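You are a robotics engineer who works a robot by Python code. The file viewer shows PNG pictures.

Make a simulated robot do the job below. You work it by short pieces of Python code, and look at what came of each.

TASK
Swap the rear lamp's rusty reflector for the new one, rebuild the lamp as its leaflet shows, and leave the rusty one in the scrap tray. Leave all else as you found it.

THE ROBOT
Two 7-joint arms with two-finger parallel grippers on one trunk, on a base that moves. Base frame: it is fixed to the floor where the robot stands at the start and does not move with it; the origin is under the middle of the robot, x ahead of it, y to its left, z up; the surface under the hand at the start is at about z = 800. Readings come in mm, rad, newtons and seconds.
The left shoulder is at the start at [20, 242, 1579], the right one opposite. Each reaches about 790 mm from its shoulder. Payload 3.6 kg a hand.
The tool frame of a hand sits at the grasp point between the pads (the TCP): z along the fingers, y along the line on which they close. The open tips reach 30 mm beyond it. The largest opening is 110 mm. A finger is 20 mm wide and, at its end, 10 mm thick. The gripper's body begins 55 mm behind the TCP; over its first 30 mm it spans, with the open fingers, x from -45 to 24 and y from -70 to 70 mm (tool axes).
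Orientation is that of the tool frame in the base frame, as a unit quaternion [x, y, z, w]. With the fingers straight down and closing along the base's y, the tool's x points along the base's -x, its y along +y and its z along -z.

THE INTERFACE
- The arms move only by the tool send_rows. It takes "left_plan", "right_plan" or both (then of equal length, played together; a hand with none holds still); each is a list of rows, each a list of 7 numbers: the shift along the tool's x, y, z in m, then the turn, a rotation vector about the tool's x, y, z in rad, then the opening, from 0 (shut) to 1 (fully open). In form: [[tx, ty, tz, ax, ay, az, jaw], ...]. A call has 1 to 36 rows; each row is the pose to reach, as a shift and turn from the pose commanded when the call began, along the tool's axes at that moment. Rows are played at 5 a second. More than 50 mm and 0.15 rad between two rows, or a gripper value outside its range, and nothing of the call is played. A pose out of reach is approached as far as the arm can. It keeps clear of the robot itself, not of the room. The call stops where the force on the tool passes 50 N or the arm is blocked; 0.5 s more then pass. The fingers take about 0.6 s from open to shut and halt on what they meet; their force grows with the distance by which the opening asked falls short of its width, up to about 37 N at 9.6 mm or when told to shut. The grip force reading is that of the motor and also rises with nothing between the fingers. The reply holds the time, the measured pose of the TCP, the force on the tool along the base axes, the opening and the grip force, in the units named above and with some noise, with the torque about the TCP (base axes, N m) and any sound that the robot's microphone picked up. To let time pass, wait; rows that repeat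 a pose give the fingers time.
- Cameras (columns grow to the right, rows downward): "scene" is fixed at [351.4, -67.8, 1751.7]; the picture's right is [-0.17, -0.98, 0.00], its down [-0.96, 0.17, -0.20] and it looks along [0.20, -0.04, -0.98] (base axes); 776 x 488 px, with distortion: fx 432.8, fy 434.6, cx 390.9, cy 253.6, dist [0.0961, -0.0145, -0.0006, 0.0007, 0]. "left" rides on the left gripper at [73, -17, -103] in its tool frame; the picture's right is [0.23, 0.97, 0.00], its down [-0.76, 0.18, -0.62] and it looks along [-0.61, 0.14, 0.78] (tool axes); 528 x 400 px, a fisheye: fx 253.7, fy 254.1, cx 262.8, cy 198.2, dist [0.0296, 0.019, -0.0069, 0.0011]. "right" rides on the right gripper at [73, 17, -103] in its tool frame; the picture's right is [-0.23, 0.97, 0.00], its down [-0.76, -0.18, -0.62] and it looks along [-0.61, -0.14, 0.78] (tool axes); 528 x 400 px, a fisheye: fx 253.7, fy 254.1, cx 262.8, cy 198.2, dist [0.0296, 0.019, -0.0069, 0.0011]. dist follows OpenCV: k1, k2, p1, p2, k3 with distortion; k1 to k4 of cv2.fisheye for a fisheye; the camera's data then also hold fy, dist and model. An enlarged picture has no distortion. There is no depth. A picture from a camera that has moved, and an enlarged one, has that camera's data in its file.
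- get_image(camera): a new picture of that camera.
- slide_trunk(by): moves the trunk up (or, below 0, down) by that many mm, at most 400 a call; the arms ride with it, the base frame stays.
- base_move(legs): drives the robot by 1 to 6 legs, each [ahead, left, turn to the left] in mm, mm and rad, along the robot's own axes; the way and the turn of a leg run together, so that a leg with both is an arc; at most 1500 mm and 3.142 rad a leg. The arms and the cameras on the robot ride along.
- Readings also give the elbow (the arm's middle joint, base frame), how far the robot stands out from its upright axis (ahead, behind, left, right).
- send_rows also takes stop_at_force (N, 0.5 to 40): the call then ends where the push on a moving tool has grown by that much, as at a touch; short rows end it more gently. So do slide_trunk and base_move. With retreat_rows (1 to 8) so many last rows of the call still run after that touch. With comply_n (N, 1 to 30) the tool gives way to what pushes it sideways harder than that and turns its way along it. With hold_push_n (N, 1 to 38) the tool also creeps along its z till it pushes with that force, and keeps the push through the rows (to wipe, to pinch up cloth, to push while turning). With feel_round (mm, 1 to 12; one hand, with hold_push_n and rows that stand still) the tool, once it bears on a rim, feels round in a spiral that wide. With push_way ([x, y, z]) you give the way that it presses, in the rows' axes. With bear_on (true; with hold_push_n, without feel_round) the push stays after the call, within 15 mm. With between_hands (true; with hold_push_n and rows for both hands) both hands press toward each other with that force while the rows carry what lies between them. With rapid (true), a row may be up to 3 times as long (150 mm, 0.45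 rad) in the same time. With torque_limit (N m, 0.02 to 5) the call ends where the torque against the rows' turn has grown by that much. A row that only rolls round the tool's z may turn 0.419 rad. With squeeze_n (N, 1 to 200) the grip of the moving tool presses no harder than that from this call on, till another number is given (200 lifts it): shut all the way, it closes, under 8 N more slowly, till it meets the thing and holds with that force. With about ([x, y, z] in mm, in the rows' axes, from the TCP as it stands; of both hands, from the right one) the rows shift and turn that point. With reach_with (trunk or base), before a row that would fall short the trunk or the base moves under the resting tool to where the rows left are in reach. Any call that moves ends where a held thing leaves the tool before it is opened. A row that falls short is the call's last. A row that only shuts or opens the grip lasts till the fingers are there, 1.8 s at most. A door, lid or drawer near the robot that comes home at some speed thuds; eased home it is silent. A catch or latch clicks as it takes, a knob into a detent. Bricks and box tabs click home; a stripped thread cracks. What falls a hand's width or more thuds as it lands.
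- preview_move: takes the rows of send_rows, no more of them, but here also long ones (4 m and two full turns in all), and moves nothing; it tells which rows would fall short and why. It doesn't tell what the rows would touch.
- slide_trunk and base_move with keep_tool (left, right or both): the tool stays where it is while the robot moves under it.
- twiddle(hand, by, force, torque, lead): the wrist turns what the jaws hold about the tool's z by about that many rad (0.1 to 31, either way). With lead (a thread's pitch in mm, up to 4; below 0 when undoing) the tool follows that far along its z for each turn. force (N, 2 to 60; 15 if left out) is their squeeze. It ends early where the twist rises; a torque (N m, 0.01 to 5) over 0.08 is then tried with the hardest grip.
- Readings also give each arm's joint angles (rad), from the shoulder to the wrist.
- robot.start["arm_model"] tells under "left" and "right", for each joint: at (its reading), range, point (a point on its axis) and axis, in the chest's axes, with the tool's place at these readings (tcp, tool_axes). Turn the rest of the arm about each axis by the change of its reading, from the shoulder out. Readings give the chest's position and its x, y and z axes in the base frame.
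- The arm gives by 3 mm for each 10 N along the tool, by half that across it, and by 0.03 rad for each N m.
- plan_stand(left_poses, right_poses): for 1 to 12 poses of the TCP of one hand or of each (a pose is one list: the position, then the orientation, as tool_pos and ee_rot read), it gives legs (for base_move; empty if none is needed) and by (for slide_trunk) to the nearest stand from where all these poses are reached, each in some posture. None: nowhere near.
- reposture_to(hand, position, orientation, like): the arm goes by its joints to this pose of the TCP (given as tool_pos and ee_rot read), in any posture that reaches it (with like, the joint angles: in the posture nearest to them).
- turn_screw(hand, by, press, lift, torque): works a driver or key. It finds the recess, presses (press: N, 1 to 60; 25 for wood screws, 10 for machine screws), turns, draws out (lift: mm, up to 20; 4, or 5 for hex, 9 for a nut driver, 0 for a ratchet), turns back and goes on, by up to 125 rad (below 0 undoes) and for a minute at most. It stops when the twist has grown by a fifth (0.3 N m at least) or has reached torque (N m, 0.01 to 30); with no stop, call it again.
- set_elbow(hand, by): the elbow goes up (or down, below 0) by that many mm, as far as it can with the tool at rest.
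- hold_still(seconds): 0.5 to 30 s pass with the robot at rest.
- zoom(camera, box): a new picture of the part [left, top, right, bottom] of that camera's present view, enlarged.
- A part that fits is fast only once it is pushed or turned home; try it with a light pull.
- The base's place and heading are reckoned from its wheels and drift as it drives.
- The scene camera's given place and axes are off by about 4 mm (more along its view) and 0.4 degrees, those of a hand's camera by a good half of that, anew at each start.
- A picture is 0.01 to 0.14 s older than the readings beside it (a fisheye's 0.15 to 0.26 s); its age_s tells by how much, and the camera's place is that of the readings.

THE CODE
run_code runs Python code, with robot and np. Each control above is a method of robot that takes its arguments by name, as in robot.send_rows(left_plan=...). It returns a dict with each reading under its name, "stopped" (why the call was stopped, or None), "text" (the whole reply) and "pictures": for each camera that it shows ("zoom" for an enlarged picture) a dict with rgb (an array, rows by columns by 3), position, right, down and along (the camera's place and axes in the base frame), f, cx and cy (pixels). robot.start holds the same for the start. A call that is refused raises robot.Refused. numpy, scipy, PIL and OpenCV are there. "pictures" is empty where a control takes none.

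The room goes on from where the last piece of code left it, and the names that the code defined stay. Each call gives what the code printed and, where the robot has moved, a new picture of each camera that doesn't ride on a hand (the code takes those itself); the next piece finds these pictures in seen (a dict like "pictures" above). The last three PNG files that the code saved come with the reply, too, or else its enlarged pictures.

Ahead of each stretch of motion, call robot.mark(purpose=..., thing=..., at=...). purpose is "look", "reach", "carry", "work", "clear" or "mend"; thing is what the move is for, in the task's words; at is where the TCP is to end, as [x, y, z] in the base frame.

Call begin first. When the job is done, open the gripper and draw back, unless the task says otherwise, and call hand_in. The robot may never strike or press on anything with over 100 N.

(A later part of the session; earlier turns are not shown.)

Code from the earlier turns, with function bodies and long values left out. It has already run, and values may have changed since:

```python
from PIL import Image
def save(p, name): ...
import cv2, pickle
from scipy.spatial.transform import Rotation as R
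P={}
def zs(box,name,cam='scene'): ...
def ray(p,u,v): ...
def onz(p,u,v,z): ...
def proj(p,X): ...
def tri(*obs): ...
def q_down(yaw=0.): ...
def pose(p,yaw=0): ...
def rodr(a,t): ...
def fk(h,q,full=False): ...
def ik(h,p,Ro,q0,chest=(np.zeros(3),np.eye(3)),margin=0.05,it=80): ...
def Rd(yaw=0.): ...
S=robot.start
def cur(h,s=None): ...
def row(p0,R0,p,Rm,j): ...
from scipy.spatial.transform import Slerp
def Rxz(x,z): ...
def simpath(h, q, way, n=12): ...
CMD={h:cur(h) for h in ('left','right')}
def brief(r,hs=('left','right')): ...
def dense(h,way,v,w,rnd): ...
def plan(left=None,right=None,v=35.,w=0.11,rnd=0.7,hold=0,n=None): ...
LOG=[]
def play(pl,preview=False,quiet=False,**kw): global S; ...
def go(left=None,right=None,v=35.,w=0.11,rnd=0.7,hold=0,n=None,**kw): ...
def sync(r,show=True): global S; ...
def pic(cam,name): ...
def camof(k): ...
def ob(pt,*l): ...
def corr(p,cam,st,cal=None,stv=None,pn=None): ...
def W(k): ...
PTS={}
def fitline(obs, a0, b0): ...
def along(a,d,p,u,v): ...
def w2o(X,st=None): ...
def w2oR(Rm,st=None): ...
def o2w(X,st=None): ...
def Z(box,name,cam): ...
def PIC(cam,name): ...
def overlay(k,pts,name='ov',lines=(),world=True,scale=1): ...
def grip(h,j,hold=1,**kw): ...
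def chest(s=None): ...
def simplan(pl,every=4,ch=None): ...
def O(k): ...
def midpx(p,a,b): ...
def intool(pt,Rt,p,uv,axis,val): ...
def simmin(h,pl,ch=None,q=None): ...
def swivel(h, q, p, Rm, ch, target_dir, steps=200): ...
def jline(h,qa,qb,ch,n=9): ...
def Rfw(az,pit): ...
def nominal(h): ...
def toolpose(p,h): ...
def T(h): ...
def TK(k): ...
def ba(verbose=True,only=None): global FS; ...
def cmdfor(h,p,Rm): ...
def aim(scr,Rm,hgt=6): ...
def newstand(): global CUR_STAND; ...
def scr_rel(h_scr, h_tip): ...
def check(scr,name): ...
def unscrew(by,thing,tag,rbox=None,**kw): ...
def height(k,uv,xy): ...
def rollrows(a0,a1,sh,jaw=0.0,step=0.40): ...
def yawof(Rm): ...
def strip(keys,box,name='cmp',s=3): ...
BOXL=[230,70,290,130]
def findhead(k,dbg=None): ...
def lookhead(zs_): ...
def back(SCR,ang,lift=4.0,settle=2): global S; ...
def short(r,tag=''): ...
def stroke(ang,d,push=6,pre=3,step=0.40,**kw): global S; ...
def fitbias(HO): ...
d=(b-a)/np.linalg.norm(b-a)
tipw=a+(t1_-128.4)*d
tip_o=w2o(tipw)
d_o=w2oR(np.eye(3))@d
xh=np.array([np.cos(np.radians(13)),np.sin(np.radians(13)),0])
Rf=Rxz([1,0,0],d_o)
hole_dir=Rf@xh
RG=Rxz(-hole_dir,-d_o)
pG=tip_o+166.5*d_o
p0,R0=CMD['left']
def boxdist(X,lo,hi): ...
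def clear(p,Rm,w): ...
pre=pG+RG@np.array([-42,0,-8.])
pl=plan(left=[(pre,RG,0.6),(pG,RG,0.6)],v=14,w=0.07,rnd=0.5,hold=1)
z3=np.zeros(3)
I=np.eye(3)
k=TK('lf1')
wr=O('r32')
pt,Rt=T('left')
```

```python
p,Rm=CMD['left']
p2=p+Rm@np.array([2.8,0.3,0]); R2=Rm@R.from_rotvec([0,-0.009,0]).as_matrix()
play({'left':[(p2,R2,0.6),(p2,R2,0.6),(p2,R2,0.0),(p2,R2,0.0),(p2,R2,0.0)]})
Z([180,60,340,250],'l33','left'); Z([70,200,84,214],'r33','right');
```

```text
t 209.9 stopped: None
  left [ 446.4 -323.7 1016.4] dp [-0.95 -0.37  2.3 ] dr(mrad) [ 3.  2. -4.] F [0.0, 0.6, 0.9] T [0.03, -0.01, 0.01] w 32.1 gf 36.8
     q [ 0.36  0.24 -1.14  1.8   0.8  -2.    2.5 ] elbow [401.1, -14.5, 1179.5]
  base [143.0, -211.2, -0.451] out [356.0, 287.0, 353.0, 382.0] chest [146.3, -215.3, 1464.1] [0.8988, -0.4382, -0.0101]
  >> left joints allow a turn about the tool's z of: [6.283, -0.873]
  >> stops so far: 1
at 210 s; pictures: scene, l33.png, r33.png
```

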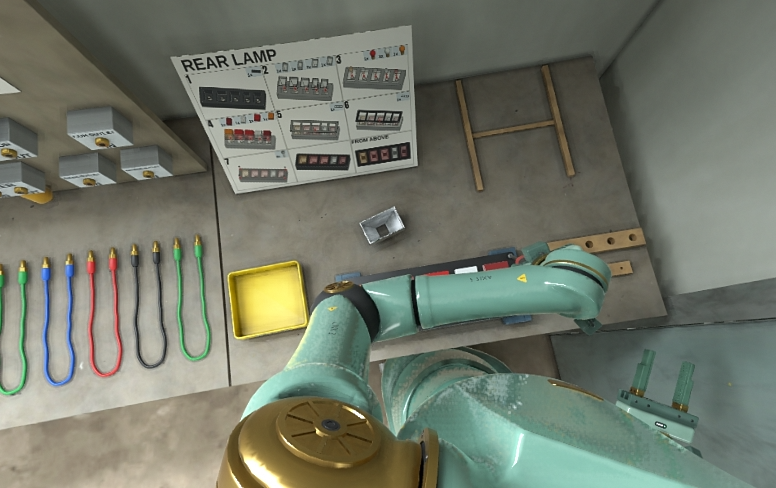

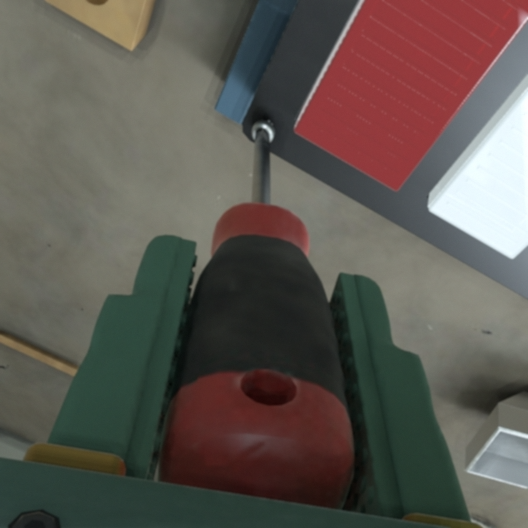

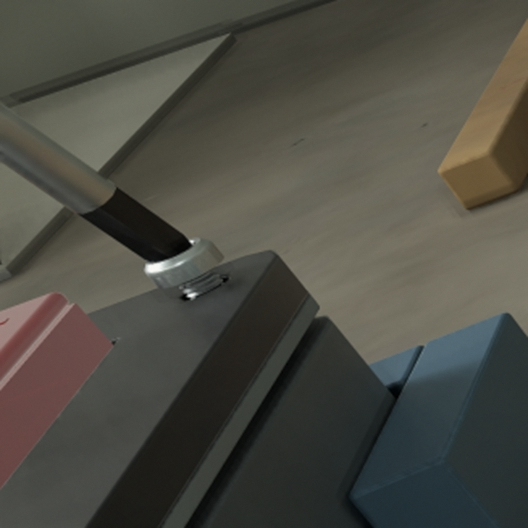

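```python
k=TK('l33')
print('boundary',intool(z3,I,k,(263,371),2,-23.8),'collar boundary',intool(z3,I,k,(262,236),2,38.1),'screw',intool(z3,I,k,(262.5,133),2,164))
pt,Rt=T('left'); tp=np.array([-0.8,-0.6,166.5]); piv=pt+Rt@tp; print(piv)
p0,R0=CMD['left']; pivc=p0+R0@tp
Rv=Rd(np.radians(5)); sl=Slerp([0,1],R.from_matrix([R0,Rv]))
ts=(1-np.cos(np.linspace(0,np.pi,9)[1:]))/2
pl={'left':[(pivc+[0,0,0.7*t]-sl(t).as_matrix()@tp,sl(t).as_matrix(),0.0) for t in ts]}; pl['left'].append(pl['left'][-1])
robot.mark(purpose='mend',thing='screwdriver',at=pl['left'][-1][0].tolist())
play(pl); short(S)
Z(BOXL,'l34','left'); Z([70,200,84,214],'r34','right');
```

```text
boundary [ 15.87  -2.14 -23.8 ] collar boundary [10.3  -1.97 38.1 ] screw [ -2.53  -0.74 164.  ]
[ 494.54 -342.2   856.2 ]
t 212.0 stopped: None
  left [ 493.9 -340.2 1023.4] dp [-0.65  0.48  0.52] dr(mrad) [ 4. 10. -3.] F [-2.5, 0.1, -2.4] T [0.03, 0.26, 0.02] w 32.0 gf 36.2
     q [ 0.55  0.17 -0.99  1.52  1.26 -2.09  2.22] elbow [438.3, -59.2, 1203.2]
  base [142.9, -211.2, -0.451] out [428.0, 287.0, 341.0, 382.0] chest [146.3, -215.4, 1463.9] [0.8988, -0.4382, -0.0101]
  >> left joints allow a turn about the tool's z of: [5.236, -1.047]
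  >> stops so far: 1
 t 212.0 None tip [ 492.59 -340.26  856.45] ax [-0.72  0.27] F [-2.5, 0.1, -2.4] T [0.03, 0.26, 0.02] q2,7 0.168 2.218 []
at 212 s; pictures: scene, l34.png, r34.png
```

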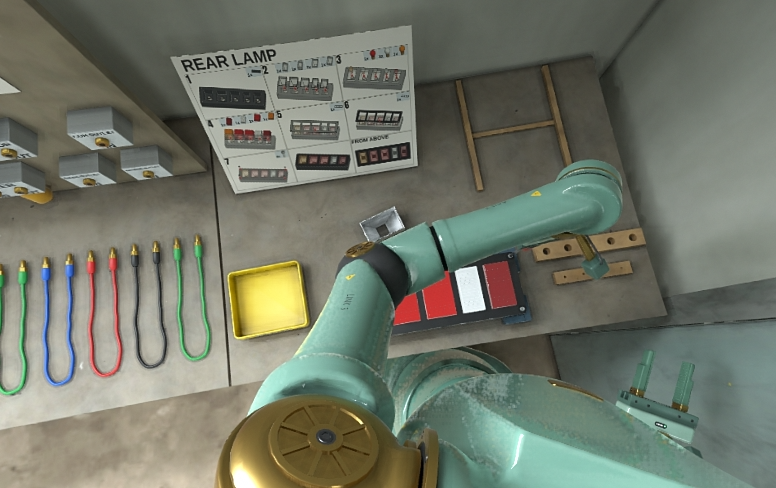

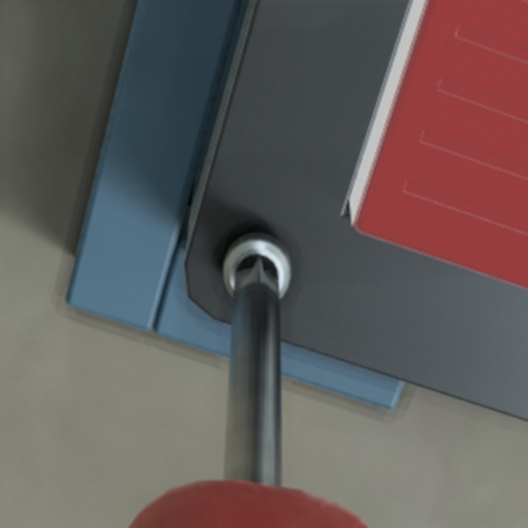

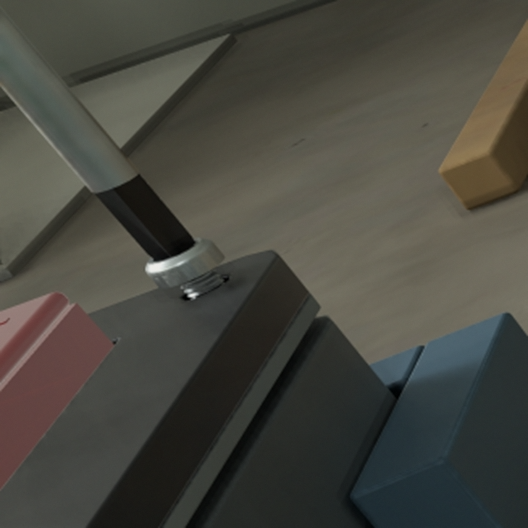

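```python
k=TK('l34'); pt,Rt=T('left')
print('screw in tool',intool(z3,I,k,(257,267),2,163.0), 'by pose',Rt.T@(np.array([494.85,-340.9,860.5])-pt))
print('shaft',intool(z3,I,k,(252.5,482),0,-1.5),intool(z3,I,k,(256,300),0,-2.5))
Z([180,60,340,250],'l35','left'); k=TK('l35')
Z([0,60,110,225],'r35','right');
```

```text
screw in tool [ -2.02  -0.91 163.  ] by pose [ -2.67  -0.92 162.44]
shaft [-1.5  -0.47 87.75] [ -2.5   -0.77 150.55]
at 212 s; pictures: l35.png, r35.png
```

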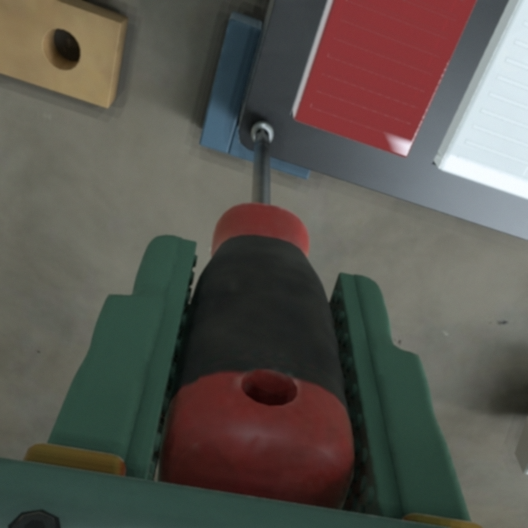

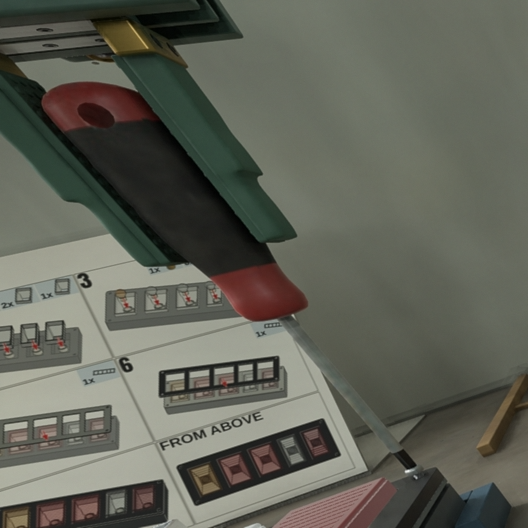

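```python
TIP=np.array([-2.1,-0.9,166.0]); TIPT=np.array([-2.7,-0.9,166.0])
p0,R0=CMD['left']; SCR=np.array([494.85,-340.9,860.5])
sh0=R0.T@np.r_[(SCR-(p0+R0@TIPT))[:2],0]; print(sh0)
def erows(a0,a1,n,sh):
    out=[]
    for a in np.linspace(a0,a1,n+1)[1:]:
        s=sh+TIPT-rodr([0,0,1],a)@TIPT; out.append([float(s[0])/1000,float(s[1])/1000,float(sh[2])/1000,0.,0.,float(a),0.])
    return out
robot.mark(purpose='work',thing='far right screw',at=p0.tolist())
r=robot.send_rows(left_plan=erows(0,0,2,sh0)+erows(0,-0.7,7,sh0),hold_push_n=8,torque_limit=0.3); S=r; short(r,'turn')
Z(BOXL,'l36','left'); Z([70,200,84,214],'r36','right'); strip(['r33','r34','r36'],(130,215,250,320))
```

```text
[2.42 0.66 0.  ]
turn t 213.8 stopped in row 7 (left hand): the torque grew by the amount asked; the commanded pose is now the measured one tip [ 495.92 -341.66  855.4 ] ax [0.21 0.37] F [-0.2, 0.9, 0.7] T [0.06, 0.02, 0.02] q2,7 0.136 2.541 ['stopped in row 7 (left hand): the torque grew by the amount asked; the commanded pose is now the measured one']
at 214 s; pictures: scene, l36.png, r36.png, cmp.png
```

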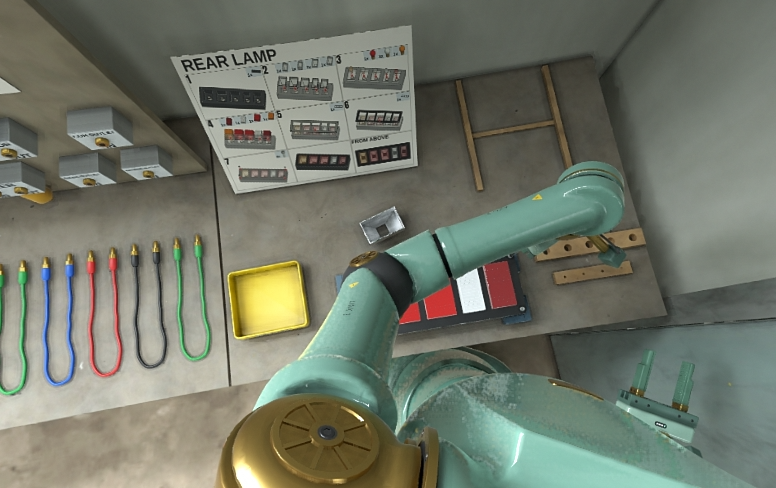

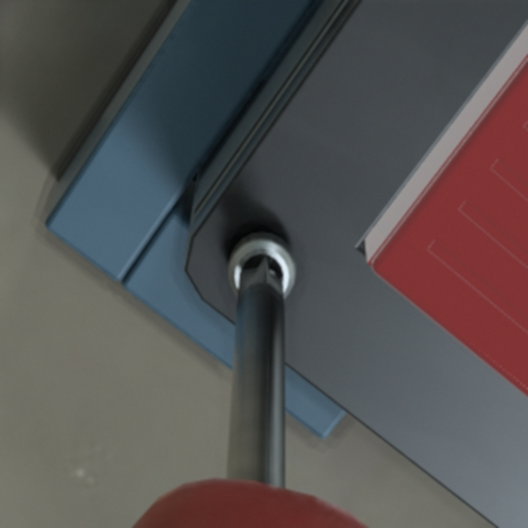

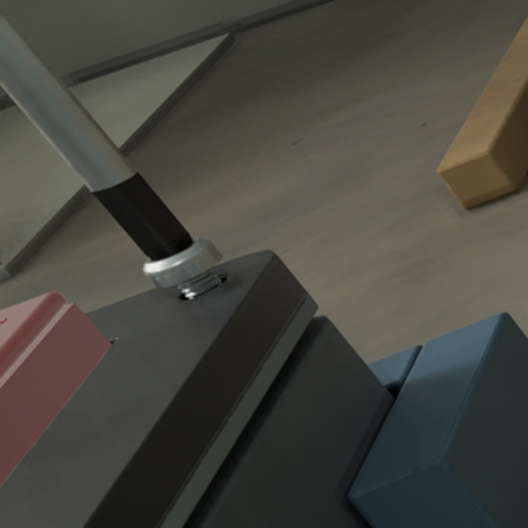

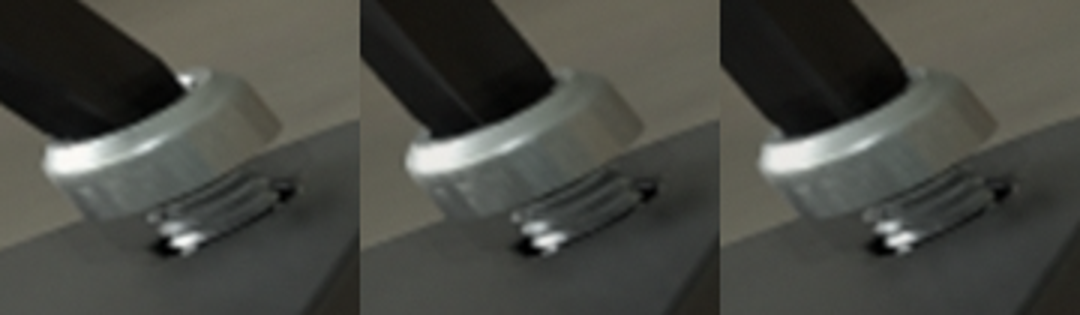

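```python
CMD['left']=T('left')
robot.mark(purpose='clear',thing='far right screw',at=(CMD['left'][0]+[0,0,7]).tolist())
go(left=[(CMD['left'][0]+[0,0,3.0],None)],v=3,n=2,hold=1,quiet=True); short(S)
Z([70,200,84,214],'r37','right')
go(left=[(CMD['left'][0]+[0,0,4.0],None)],v=3,n=2,hold=1,quiet=True); short(S)
Z(BOXL,'l38','left'); Z([70,200,84,214],'r38','right'); strip(['r36','r37','r38'],(130,215,250,320))
```

```text
t 214.5 None tip [ 494.72 -341.92  860.05] ax [0.29 0.15] F [0.2, 0.5, -0.6] T [0.0, -0.01, 0.01] q2,7 0.136 2.552 []
 t 215.4 None tip [ 494.6  -341.89  863.16] ax [0.22 0.27] F [-0.6, -0.4, -1.0] T [-0.04, -0.01, 0.02] q2,7 0.136 2.564 []
at 215 s; pictures: scene, l38.png, r38.png, cmp.png
```

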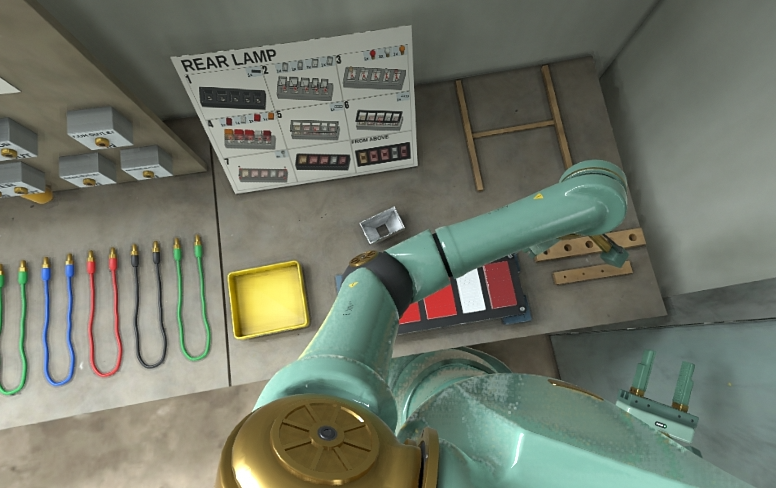

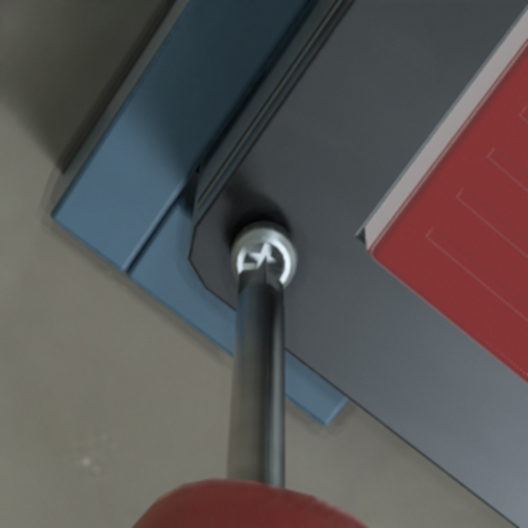

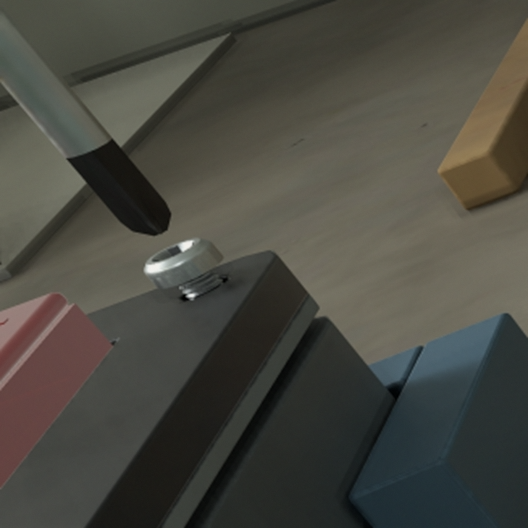

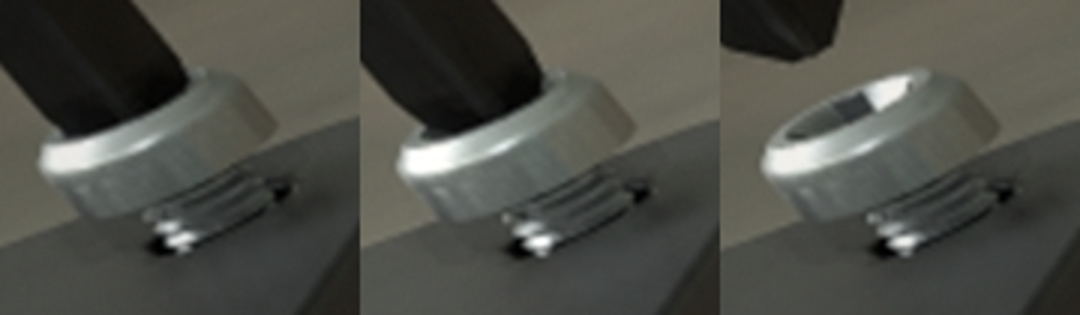

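```python
def rect(p,c,z,half=8,res=20):
    n=int(2*half*res); g=(np.arange(n)-n/2+0.5)/res
    X=np.stack([c[0]-np.repeat(g[:,None],n,1),c[1]-np.repeat(g[None],n,0),np.full((n,n),z)],-1).reshape(-1,3)
    uv=proj(p,X).reshape(n,n,2).astype(np.float32)
    return cv2.remap(p['rgb'],uv[...,0],uv[...,1],cv2.INTER_CUBIC)
ims=[]
for k,z in [('l11',857.5),('l14',857.5),('l16b',857.5),('l17',859.2),('l23',860.3),('l27',860.5),('h1',860.5),('l38',860.5)]:
    s,u,v,r=findhead(k); X=onz(O(k),u+0.5,v-4.5,z); im=rect(O(k),X,z,7,20).copy(); cv2.putText(im,k,(5,20),0,0.7,(0,255,0),2); ims.append(im)
Image.fromarray(np.vstack([np.hstack(ims[:4]),np.hstack(ims[4:])])).save('cmp.png')
```

```text
at 215 s; pictures: cmp.png
```

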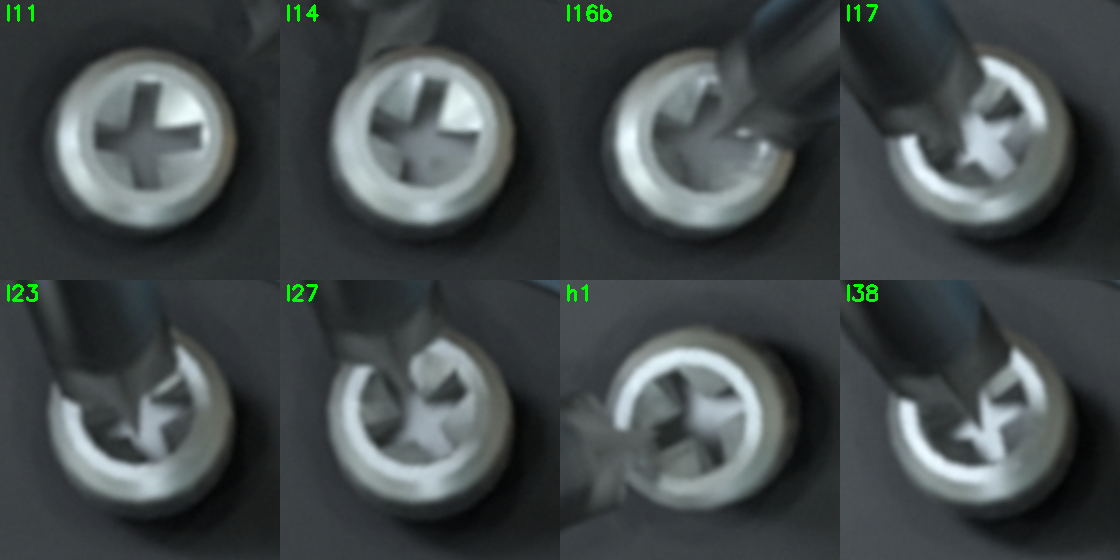

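```python
TIP=np.array([-2.0,-0.4,166.0])
print(intool(z3,I,TK('l38'),(262,270),2,166))
scr=w2o(PTS['NR']); print(scr,w2o(PTS['FR']))
RS=Rd(np.radians(-60))
p0,R0=CMD['left']
pl=plan(left=[(p0+[-10,-3,10],None),(scr+[14,-2,18]-RS@TIPT,RS),(scr+[0,0,8]-RS@TIPT,RS)],v=25,w=0.13,hold=2)
simplan(pl,4); play(pl,preview=True)
robot.mark(purpose='reach',thing='near right screw',at=pl['left'][-1][0].tolist())
play(pl)
X,tip,s,k=lookhead(857.3); print(X,tip,X-tip,s); save(P[k],'h.png'); PIC('right','pr39');
```

```text
[ -3.11  -0.01 166.  ]
[ 385.13 -339.47  857.64] [ 494.66 -340.03  857.65]
left 0 [ 490. -343. 1031.] [ 0.51  0.13 -0.94  1.55  1.24 -2.17  2.57] el [ 426.  -62. 1198.] 0.0
left 4 [ 461. -344. 1039.] [ 0.51  0.15 -1.02  1.64  1.29 -2.21  2.33] el [ 427.  -58. 1198.] 0.0
left 8 [ 434. -341. 1040.] [ 0.53  0.17 -1.12  1.7   1.32 -2.21  1.96] el [ 430.  -54. 1199.] 0.0
left 12 [ 406. -339. 1041.] [ 0.54  0.18 -1.21  1.76  1.35 -2.2   1.59] el [ 433.  -53. 1200.] 0.0
left 16 [ 385. -337. 1032.] [ 0.52  0.18 -1.26  1.77  1.31 -2.17  1.48] el [ 426.  -51. 1196.] 0.0
left 17 [ 385. -337. 1032.] [ 0.52  0.18 -1.26  1.77  1.31 -2.17  1.48] el [ 426.  -51. 1196.] 0.0
18 rows every row is in reach
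t 219.1 stopped: None
  left [ 382.8 -337.4 1035.1] dp [-1.76 -0.72  3.46] dr(mrad) [-3.  2. -2.] F [-0.2, 0.2, -0.5] T [0.0, -0.01, 0.0] w 31.4 gf 34.8
     q [ 0.52  0.18 -1.26  1.79  1.32 -2.18  1.49] elbow [429.8, -51.9, 1195.6]
  base [143.0, -211.2, -0.451] out [328.0, 287.0, 330.0, 382.0] chest [146.4, -215.4, 1463.9] [0.8988, -0.4382, -0.0102]
  >> left joints allow a turn about the tool's z of: [4.538, -1.745]
  >> stops so far: 1
[ 384.42 -341.09  857.3 ] [ 382.73 -338.9   868.44] [  1.68  -2.19 -11.14] 4.659111483272038
at 219 s; pictures: scene, h.png, pr39.png
```

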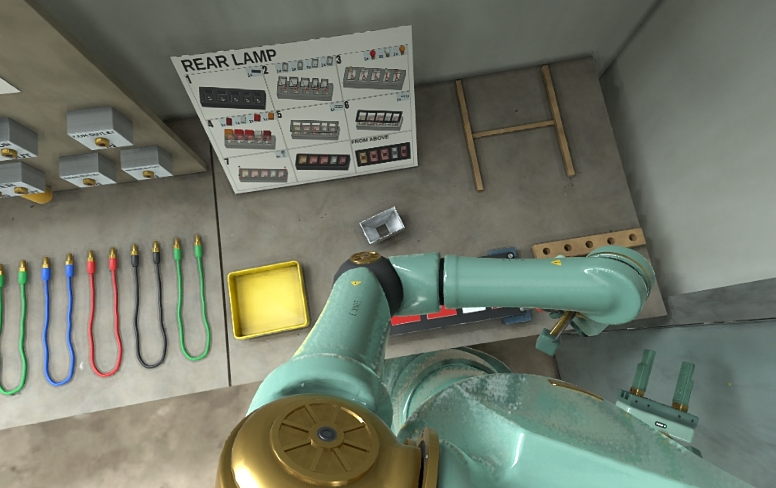

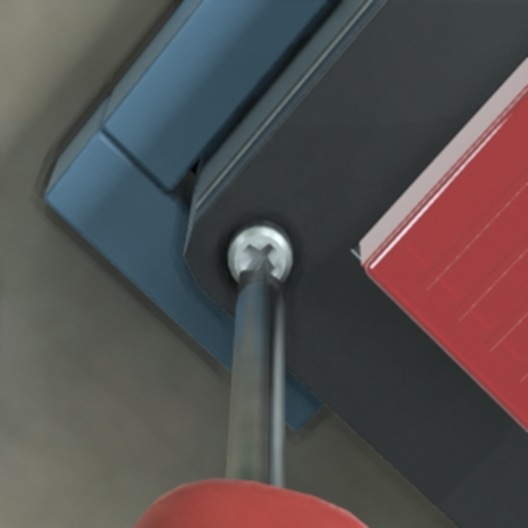

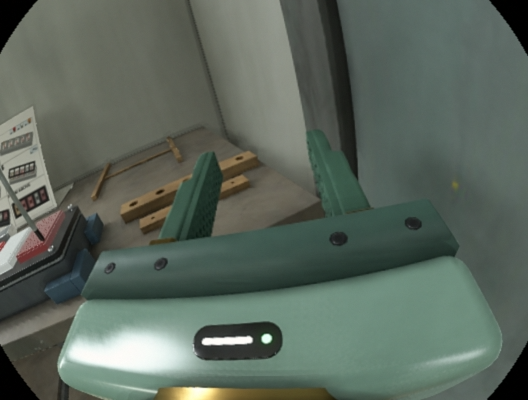

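```python
def centre(X,tip,hgt=6.5,zs_=857.3):
    d=X-tip; d[2]+=hgt
    go(left=[(CMD['left'][0]+d,None)],v=8,hold=1,quiet=True)
    X,tip,s,k=lookhead(zs_); print(X,tip,X-tip,round(s,1)); save(P[k],'h.png'); return X,tip
X,tip=centre(X,tip)
Z([28,225,68,265],'r40','right');
```

```text
[ 384.72 -340.23  857.3 ] [ 385.06 -340.8   862.12] [-0.34  0.58 -4.82] 5.0
at 220 s; pictures: scene, h.png, r40.png
```

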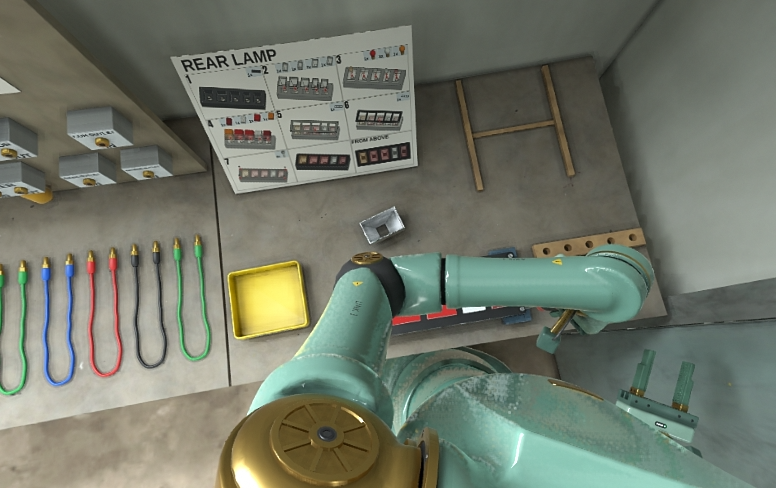

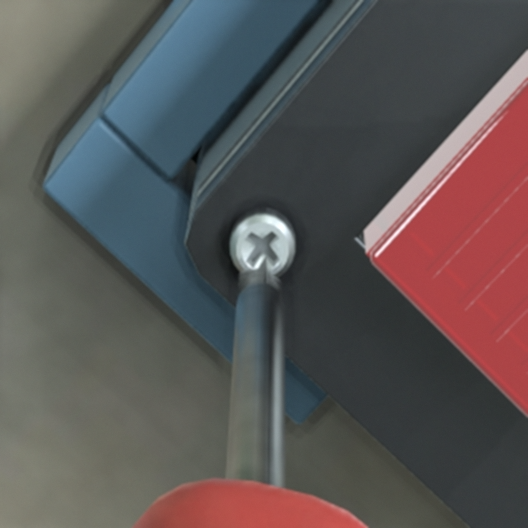

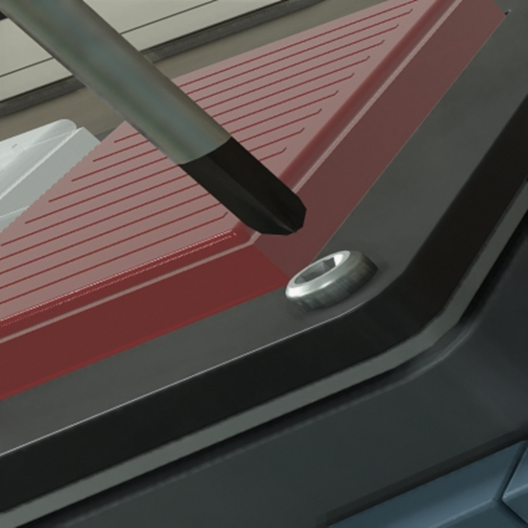

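```python
unscrew(-24,'near right screw','41',[28,225,68,265])
print(height('r40',(318,273),[384.7,-340.3]))
```

```text
t 275.1 stopped: None
  left [ 385.2 -339.8 1028.4] dp [0. 0. 0.] dr(mrad) [0. 0. 0.] F [0.9, 1.0, -0.5] T [-0.01, -0.02, 0.0] w 31.4 gf 35.0
     q [ 0.37  0.11 -1.08  1.75  1.22 -2.28  2.42] elbow [384.4, -52.3, 1178.2]
  base [143.0, -211.2, -0.451] out [333.0, 287.0, 314.0, 383.0] chest [146.4, -215.6, 1463.7] [0.8988, -0.4382, -0.0103]
  >> stops so far: 1
  >> turned: -12.671
tip [ 383.64 -340.44  861.86] axis [ -1.67  -0.1  -99.99]
856.7499148305781
at 275 s; pictures: scene, l41.png, r41.png
```

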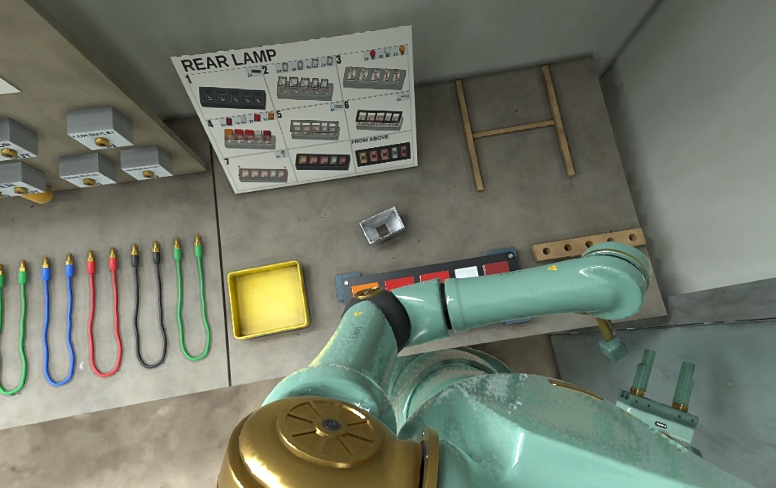

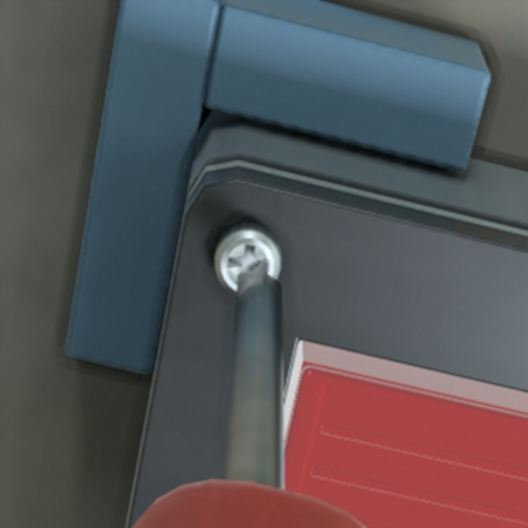

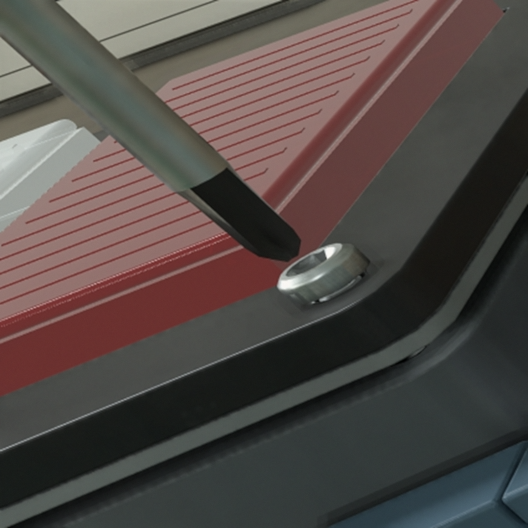

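```python
print(height('r41',(310,265),[384.7,-340.3]))
def recentre(zs_,hgt=6.0):
    X,tip,s,k=lookhead(zs_); pt,Rt=toolpose(P[k],'left'); print('before',X,X-tip,round(s,1))
    Rv=Rd(yawof(Rt)); p0,R0=CMD['left']
    go(left=[(X+[0,0,hgt]-Rv@TIP,Rv)],v=8,hold=1,quiet=True)
    X,tip,s,k=lookhead(zs_); print('after',X,X-tip,round(s,1)); save(P[k],'h.png'); return X,tip
X,tip=recentre(858.7)
if np.linalg.norm((X-tip)[:2])>1.5: X,tip=centre(X,tip,6,858.7)
unscrew(-14,'near right screw','42',[28,225,68,265])
```

```text
858.2976448498201
before [ 384.83 -342.1   858.7 ] [ 1.19 -1.67 -3.16] 4.3
after [ 386.64 -341.49  858.7 ] [ 0.36 -0.07 -5.23] 4.2
t 327.4 stopped: None
  left [ 385.1 -341.1 1027.1] dp [0. 0. 0.] dr(mrad) [0. 0. 0.] F [0.0, -0.1, -1.5] T [0.01, 0.01, 0.0] w 31.4 gf 35.4
     q [ 0.46  0.15 -1.18  1.74  1.29 -2.2   2.37] elbow [411.9, -53.1, 1186.5]
  base [143.0, -211.2, -0.451] out [336.0, 287.0, 322.0, 382.0] chest [146.3, -215.4, 1464.1] [0.8988, -0.4382, -0.0102]
  >> stops so far: 1
  >> turned: -2.985
tip [ 383.63 -339.92  860.6 ] axis [ -2.2    0.24 -99.98]
at 327 s; pictures: scene, h.png, l42.png, r42.png
```

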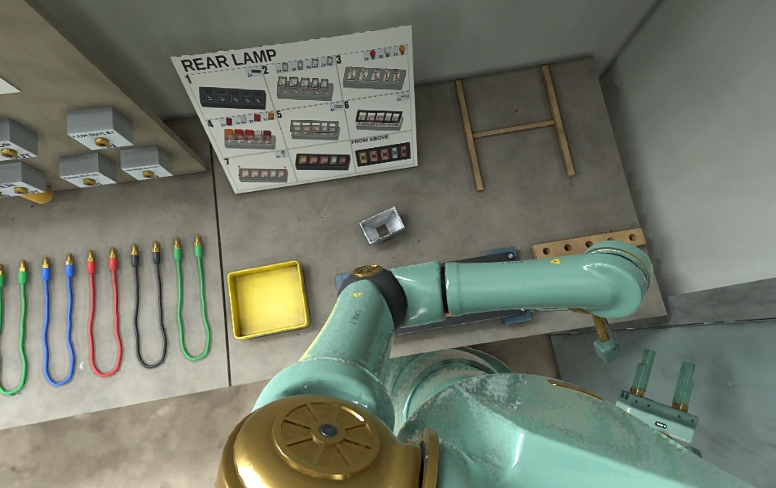

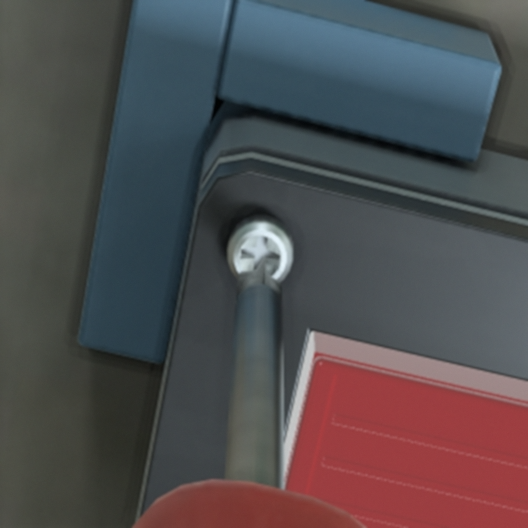

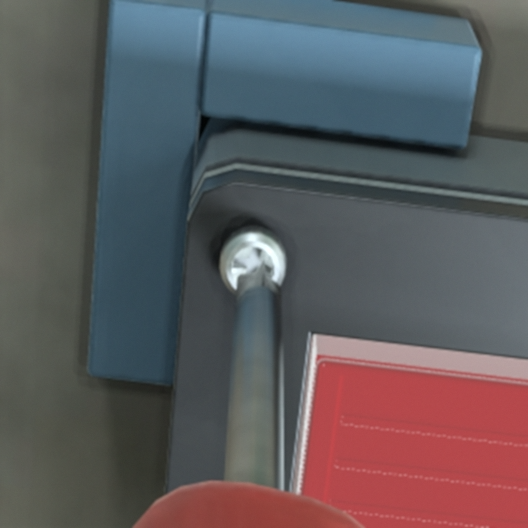

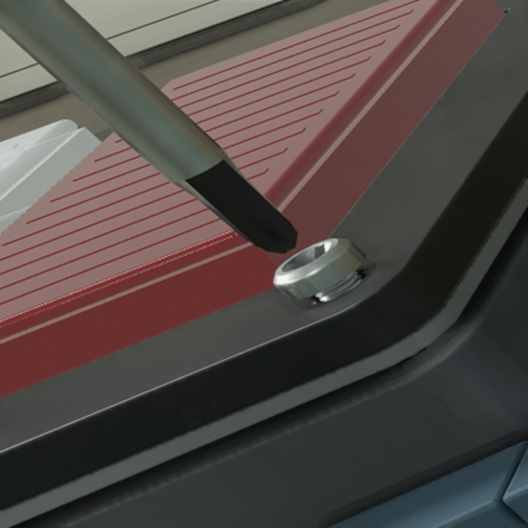

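```python
print(height('r42',(306,260.5),[384.7,-340.3]))
SCR=np.array([385.3,-340.8,859.6])
def back(SCR,ang,lift=4.0,settle=2):
    global S
    pt,Rt=CMD['left']; Rv=Rd(yawof(Rt)); Re=Rv@rodr([0,0,1],ang)
    pe=SCR+[0,0,lift]-Re@TIPT
    r0=row(pt,Rt,pe,Rv,0.0); rows=[r0]
    if abs(r0[2])>0.003: rows=[(np.array(r0)*[0,0,1,0,0,0,0]).tolist(),r0]
    rv=r0[3:6]
    for x in (rollrows(0,ang,[0,0,0]) if ang else []):
        rv=(R.from_rotvec(r0[3:6])*R.from_rotvec(x[3:6])).as_rotvec()
        if abs(x[5])>np.pi-0.1 and rv[2]*x[5]<0: rv=rv-2*np.pi*rv/np.linalg.norm(rv)
        rv=rv.tolist(); rows.append(r0[:3]+rv+[0.0])
    rows+=[rows[-1]]*settle
    r=robot.send_rows(left_plan=rows); S=r; LOG.append(r['text'])
    CMD['left']=(pe,Re) if not r['stopped'] else T('left')
    return r
r=back(SCR,3.3,lift=5); short(r,'back')
X,tip,s,k=lookhead(SCR[2]); print(X,tip,X-tip,s); save(P[k],'h.png'); Z([28,225,68,265],'r43','right');
```

```text
859.1872500881252
back t 330.6 None tip [ 384.62 -342.93  865.2 ] ax [0.   0.08] F [0.0, -0.5, -0.8] T [0.0, 0.03, -0.02] q2,7 0.209 -0.812 []
[ 385.2  -342.68  859.6 ] [ 384.62 -342.93  865.2 ] [ 0.58  0.25 -5.6 ] 4.29320587867068
at 331 s; pictures: scene, h.png, r43.png
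```

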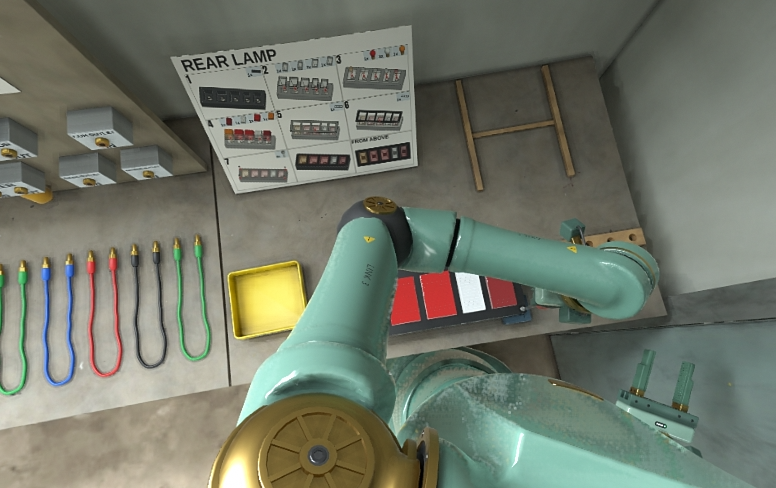

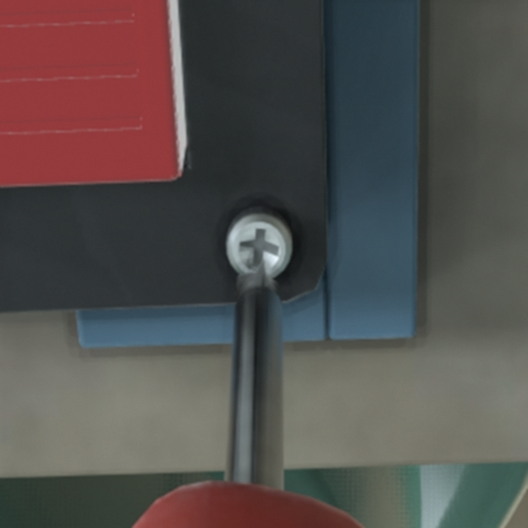

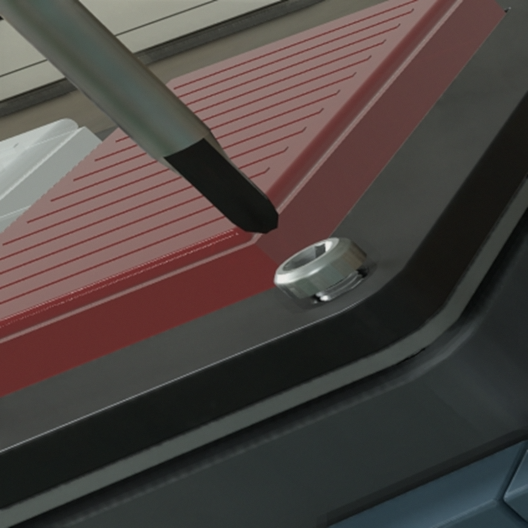

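```python
def stroke(ang,d,push=8,pre=4,step=0.16,**kw):
    global S
    p0,R0=CMD['left']; sh=R0.T@np.r_[d[:2],0]; sh[2]=0
    n=int(np.ceil(abs(ang)/step))
    if step>0.149:
        rows=[[sh[0]/1000,sh[1]/1000,0.,0.,0.,float(a),0.] for a in np.r_[np.zeros(pre),np.linspace(0,ang,n+1)[1:]]]; kw['about']=TIPT.tolist()
    else: rows=erows(0,0,pre,sh)+erows(0,ang,n,sh)
    r=robot.send_rows(left_plan=rows,hold_push_n=push,**kw); S=r; LOG.append(r['text'])
    pt,Rt=T('left'); Re=R0@rodr([0,0,1],ang); pe=p0+R0@(sh+TIPT)-Re@TIPT
    CMD['left']=(np.r_[pe[:2],pt[2]-0.2*max(0,r['left_contact_force'][2])],Re) if not r['stopped'] else (pt,Rt)
    short(r,'turn'); return r
robot.mark(purpose='work',thing='near right screw',at=(SCR+[0,0,163]).tolist())
r=stroke(-3.2,X-tip,step=0.14,torque_limit=0.3)
Z(BOXL,'l44','left'); Z([28,225,68,265],'r44','right');
```

```text
turn t 336.4 None tip [ 384.76 -339.95  855.74] ax [-0.07 -0.48] F [-1.2, 0.1, 6.2] T [-0.06, 0.16, -0.03] q2,7 0.154 2.264 []
at 336 s; pictures: scene, l44.png, r44.png
```

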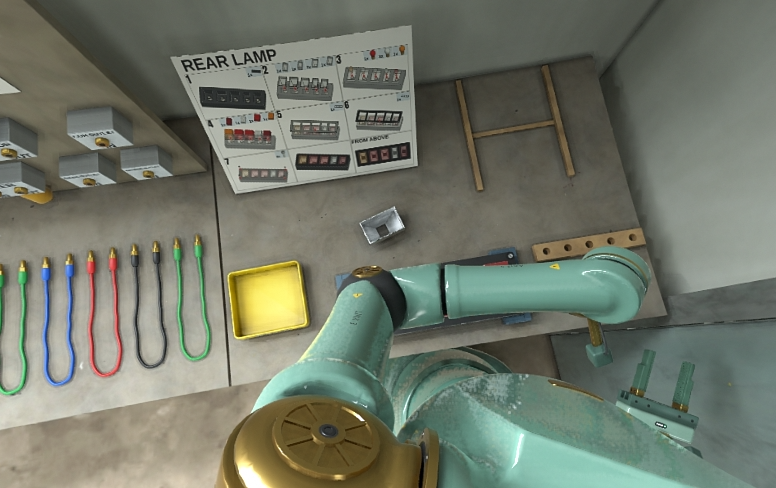

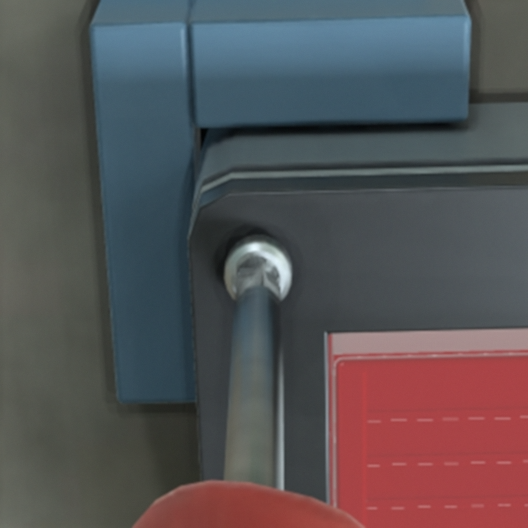

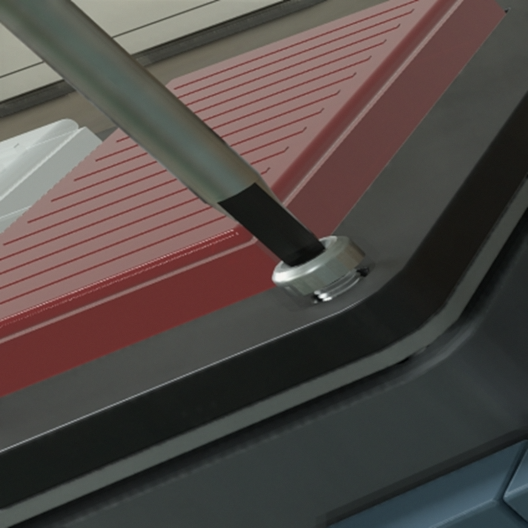

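```python
def rise(k,k0,box=(270,225,375,305),bg=(380,0,528,200)):
    # shift of the head against the background, in pixels
    g=lambda k: cv2.GaussianBlur(P[k]['rgb'].astype(np.float32).mean(2),(0,0),1)
    a,b=g(k0),g(k); out=[]
    for bx in (box,bg):
        m=np.zeros(a.shape,np.uint8); m[bx[1]:bx[3],bx[0]:bx[2]]=1
        wv=np.eye(2,3,dtype=np.float32)
        try: _,wv=cv2.findTransformECC(a[bx[1]:bx[3],bx[0]:bx[2]],b[bx[1]:bx[3],bx[0]:bx[2]],wv,cv2.MOTION_TRANSLATION)
        except Exception as e: pass
        out.append(wv[:,2])
    return out[0]-out[1]
SCR[2]=860
r=back(SCR,4.71,lift=5); short(r,'back')
X,tip,s,k=lookhead(SCR[2]); print(X,X-tip,s); Z([28,225,68,265],'r45','right'); print(rise('r45','r43'))
r=stroke(-4.6,X-tip,step=0.14,pre=3,torque_limit=0.25)
Z(BOXL,'l46','left'); Z([28,225,68,265],'r46','right'); strip(['r43','r45','r46'],(255,215,385,320))
```

```text
back t 339.9 None tip [ 385.46 -340.51  863.77] ax [-0.24  0.35] F [-0.1, 0.2, -0.3] T [0.0, 0.0, 0.0] q2,7 0.201 -2.3 []
[ 386.26 -341.43  860.  ] [ 0.8  -0.92 -3.77] 3.593950572550977
[-1.82 -1.76]
turn t 347.5 None tip [ 384.68 -342.26  857.98] ax [-0.25  0.28] F [-0.5, 1.0, 7.3] T [0.21, 0.09, -0.02] q2,7 0.159 2.169 []
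at 348 s; pictures: scene, l46.png, r46.png, cmp.png
```

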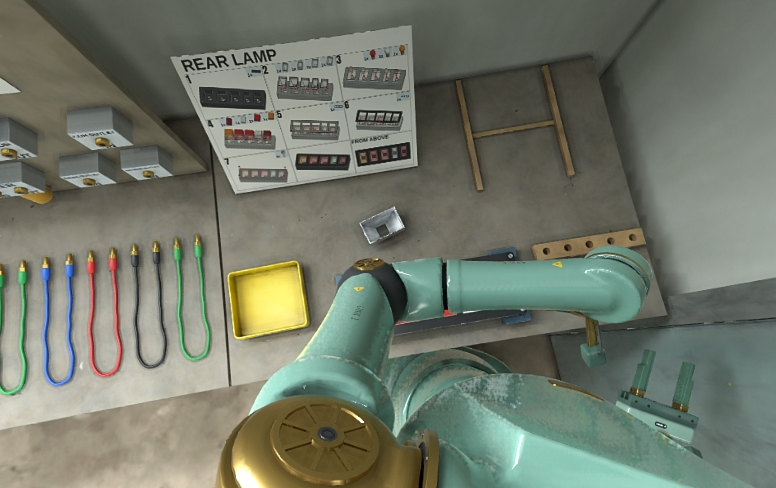

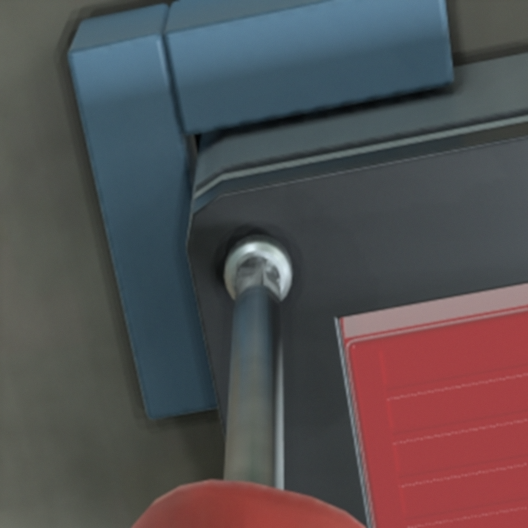

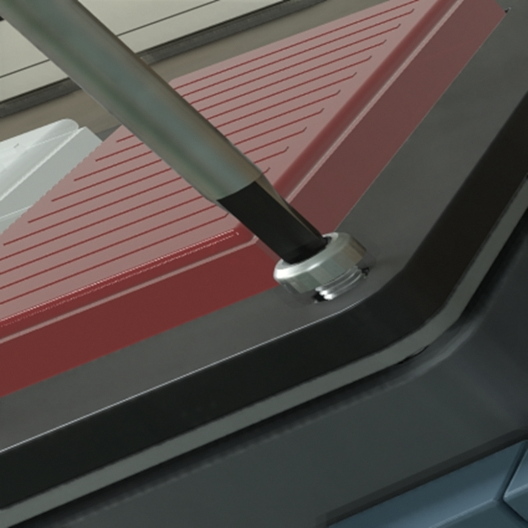

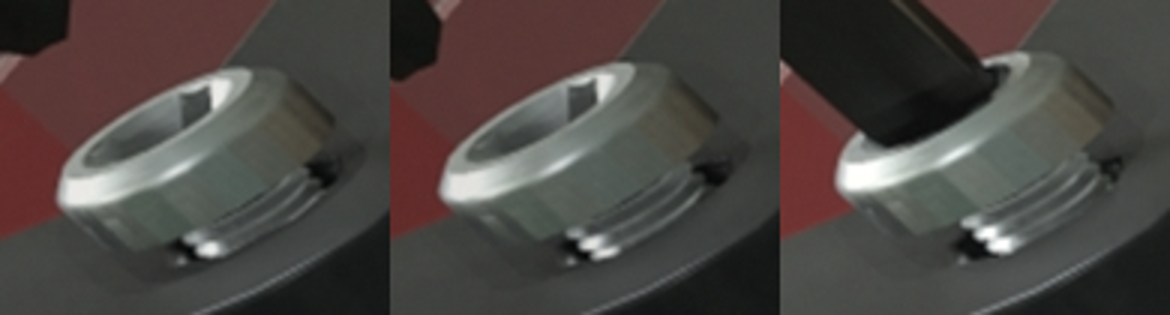

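```python
SCR[2]=860.5
r=back(SCR,4.71,lift=5); short(r,'back')
X,tip,s,k=lookhead(SCR[2]); print(X,X-tip,s); Z([28,225,68,265],'r47','right'); print(rise('r47','r43'))
r=stroke(-4.6,X-tip,step=0.14,pre=3,torque_limit=0.2)
Z(BOXL,'l48','left'); Z([28,225,68,265],'r48','right'); strip(['r45','r47','r48'],(255,215,385,320))
```

```text
back t 351.2 None tip [ 384.88 -341.54  862.42] ax [-0.05  0.41] F [0.3, 0.0, -1.2] T [-0.03, 0.03, -0.05] q2,7 0.199 -2.407 []
[ 384.77 -342.22  860.5 ] [-0.11 -0.68 -1.92] 3.4589080751411725
[-3.79 -2.24]
turn t 358.9 None tip [ 384.5  -339.96  857.6 ] ax [-0.24  0.15] F [-0.3, 0.5, 6.9] T [0.13, 0.11, -0.02] q2,7 0.171 2.072 []
at 359 s; pictures: scene, l48.png, r48.png, cmp.png
```

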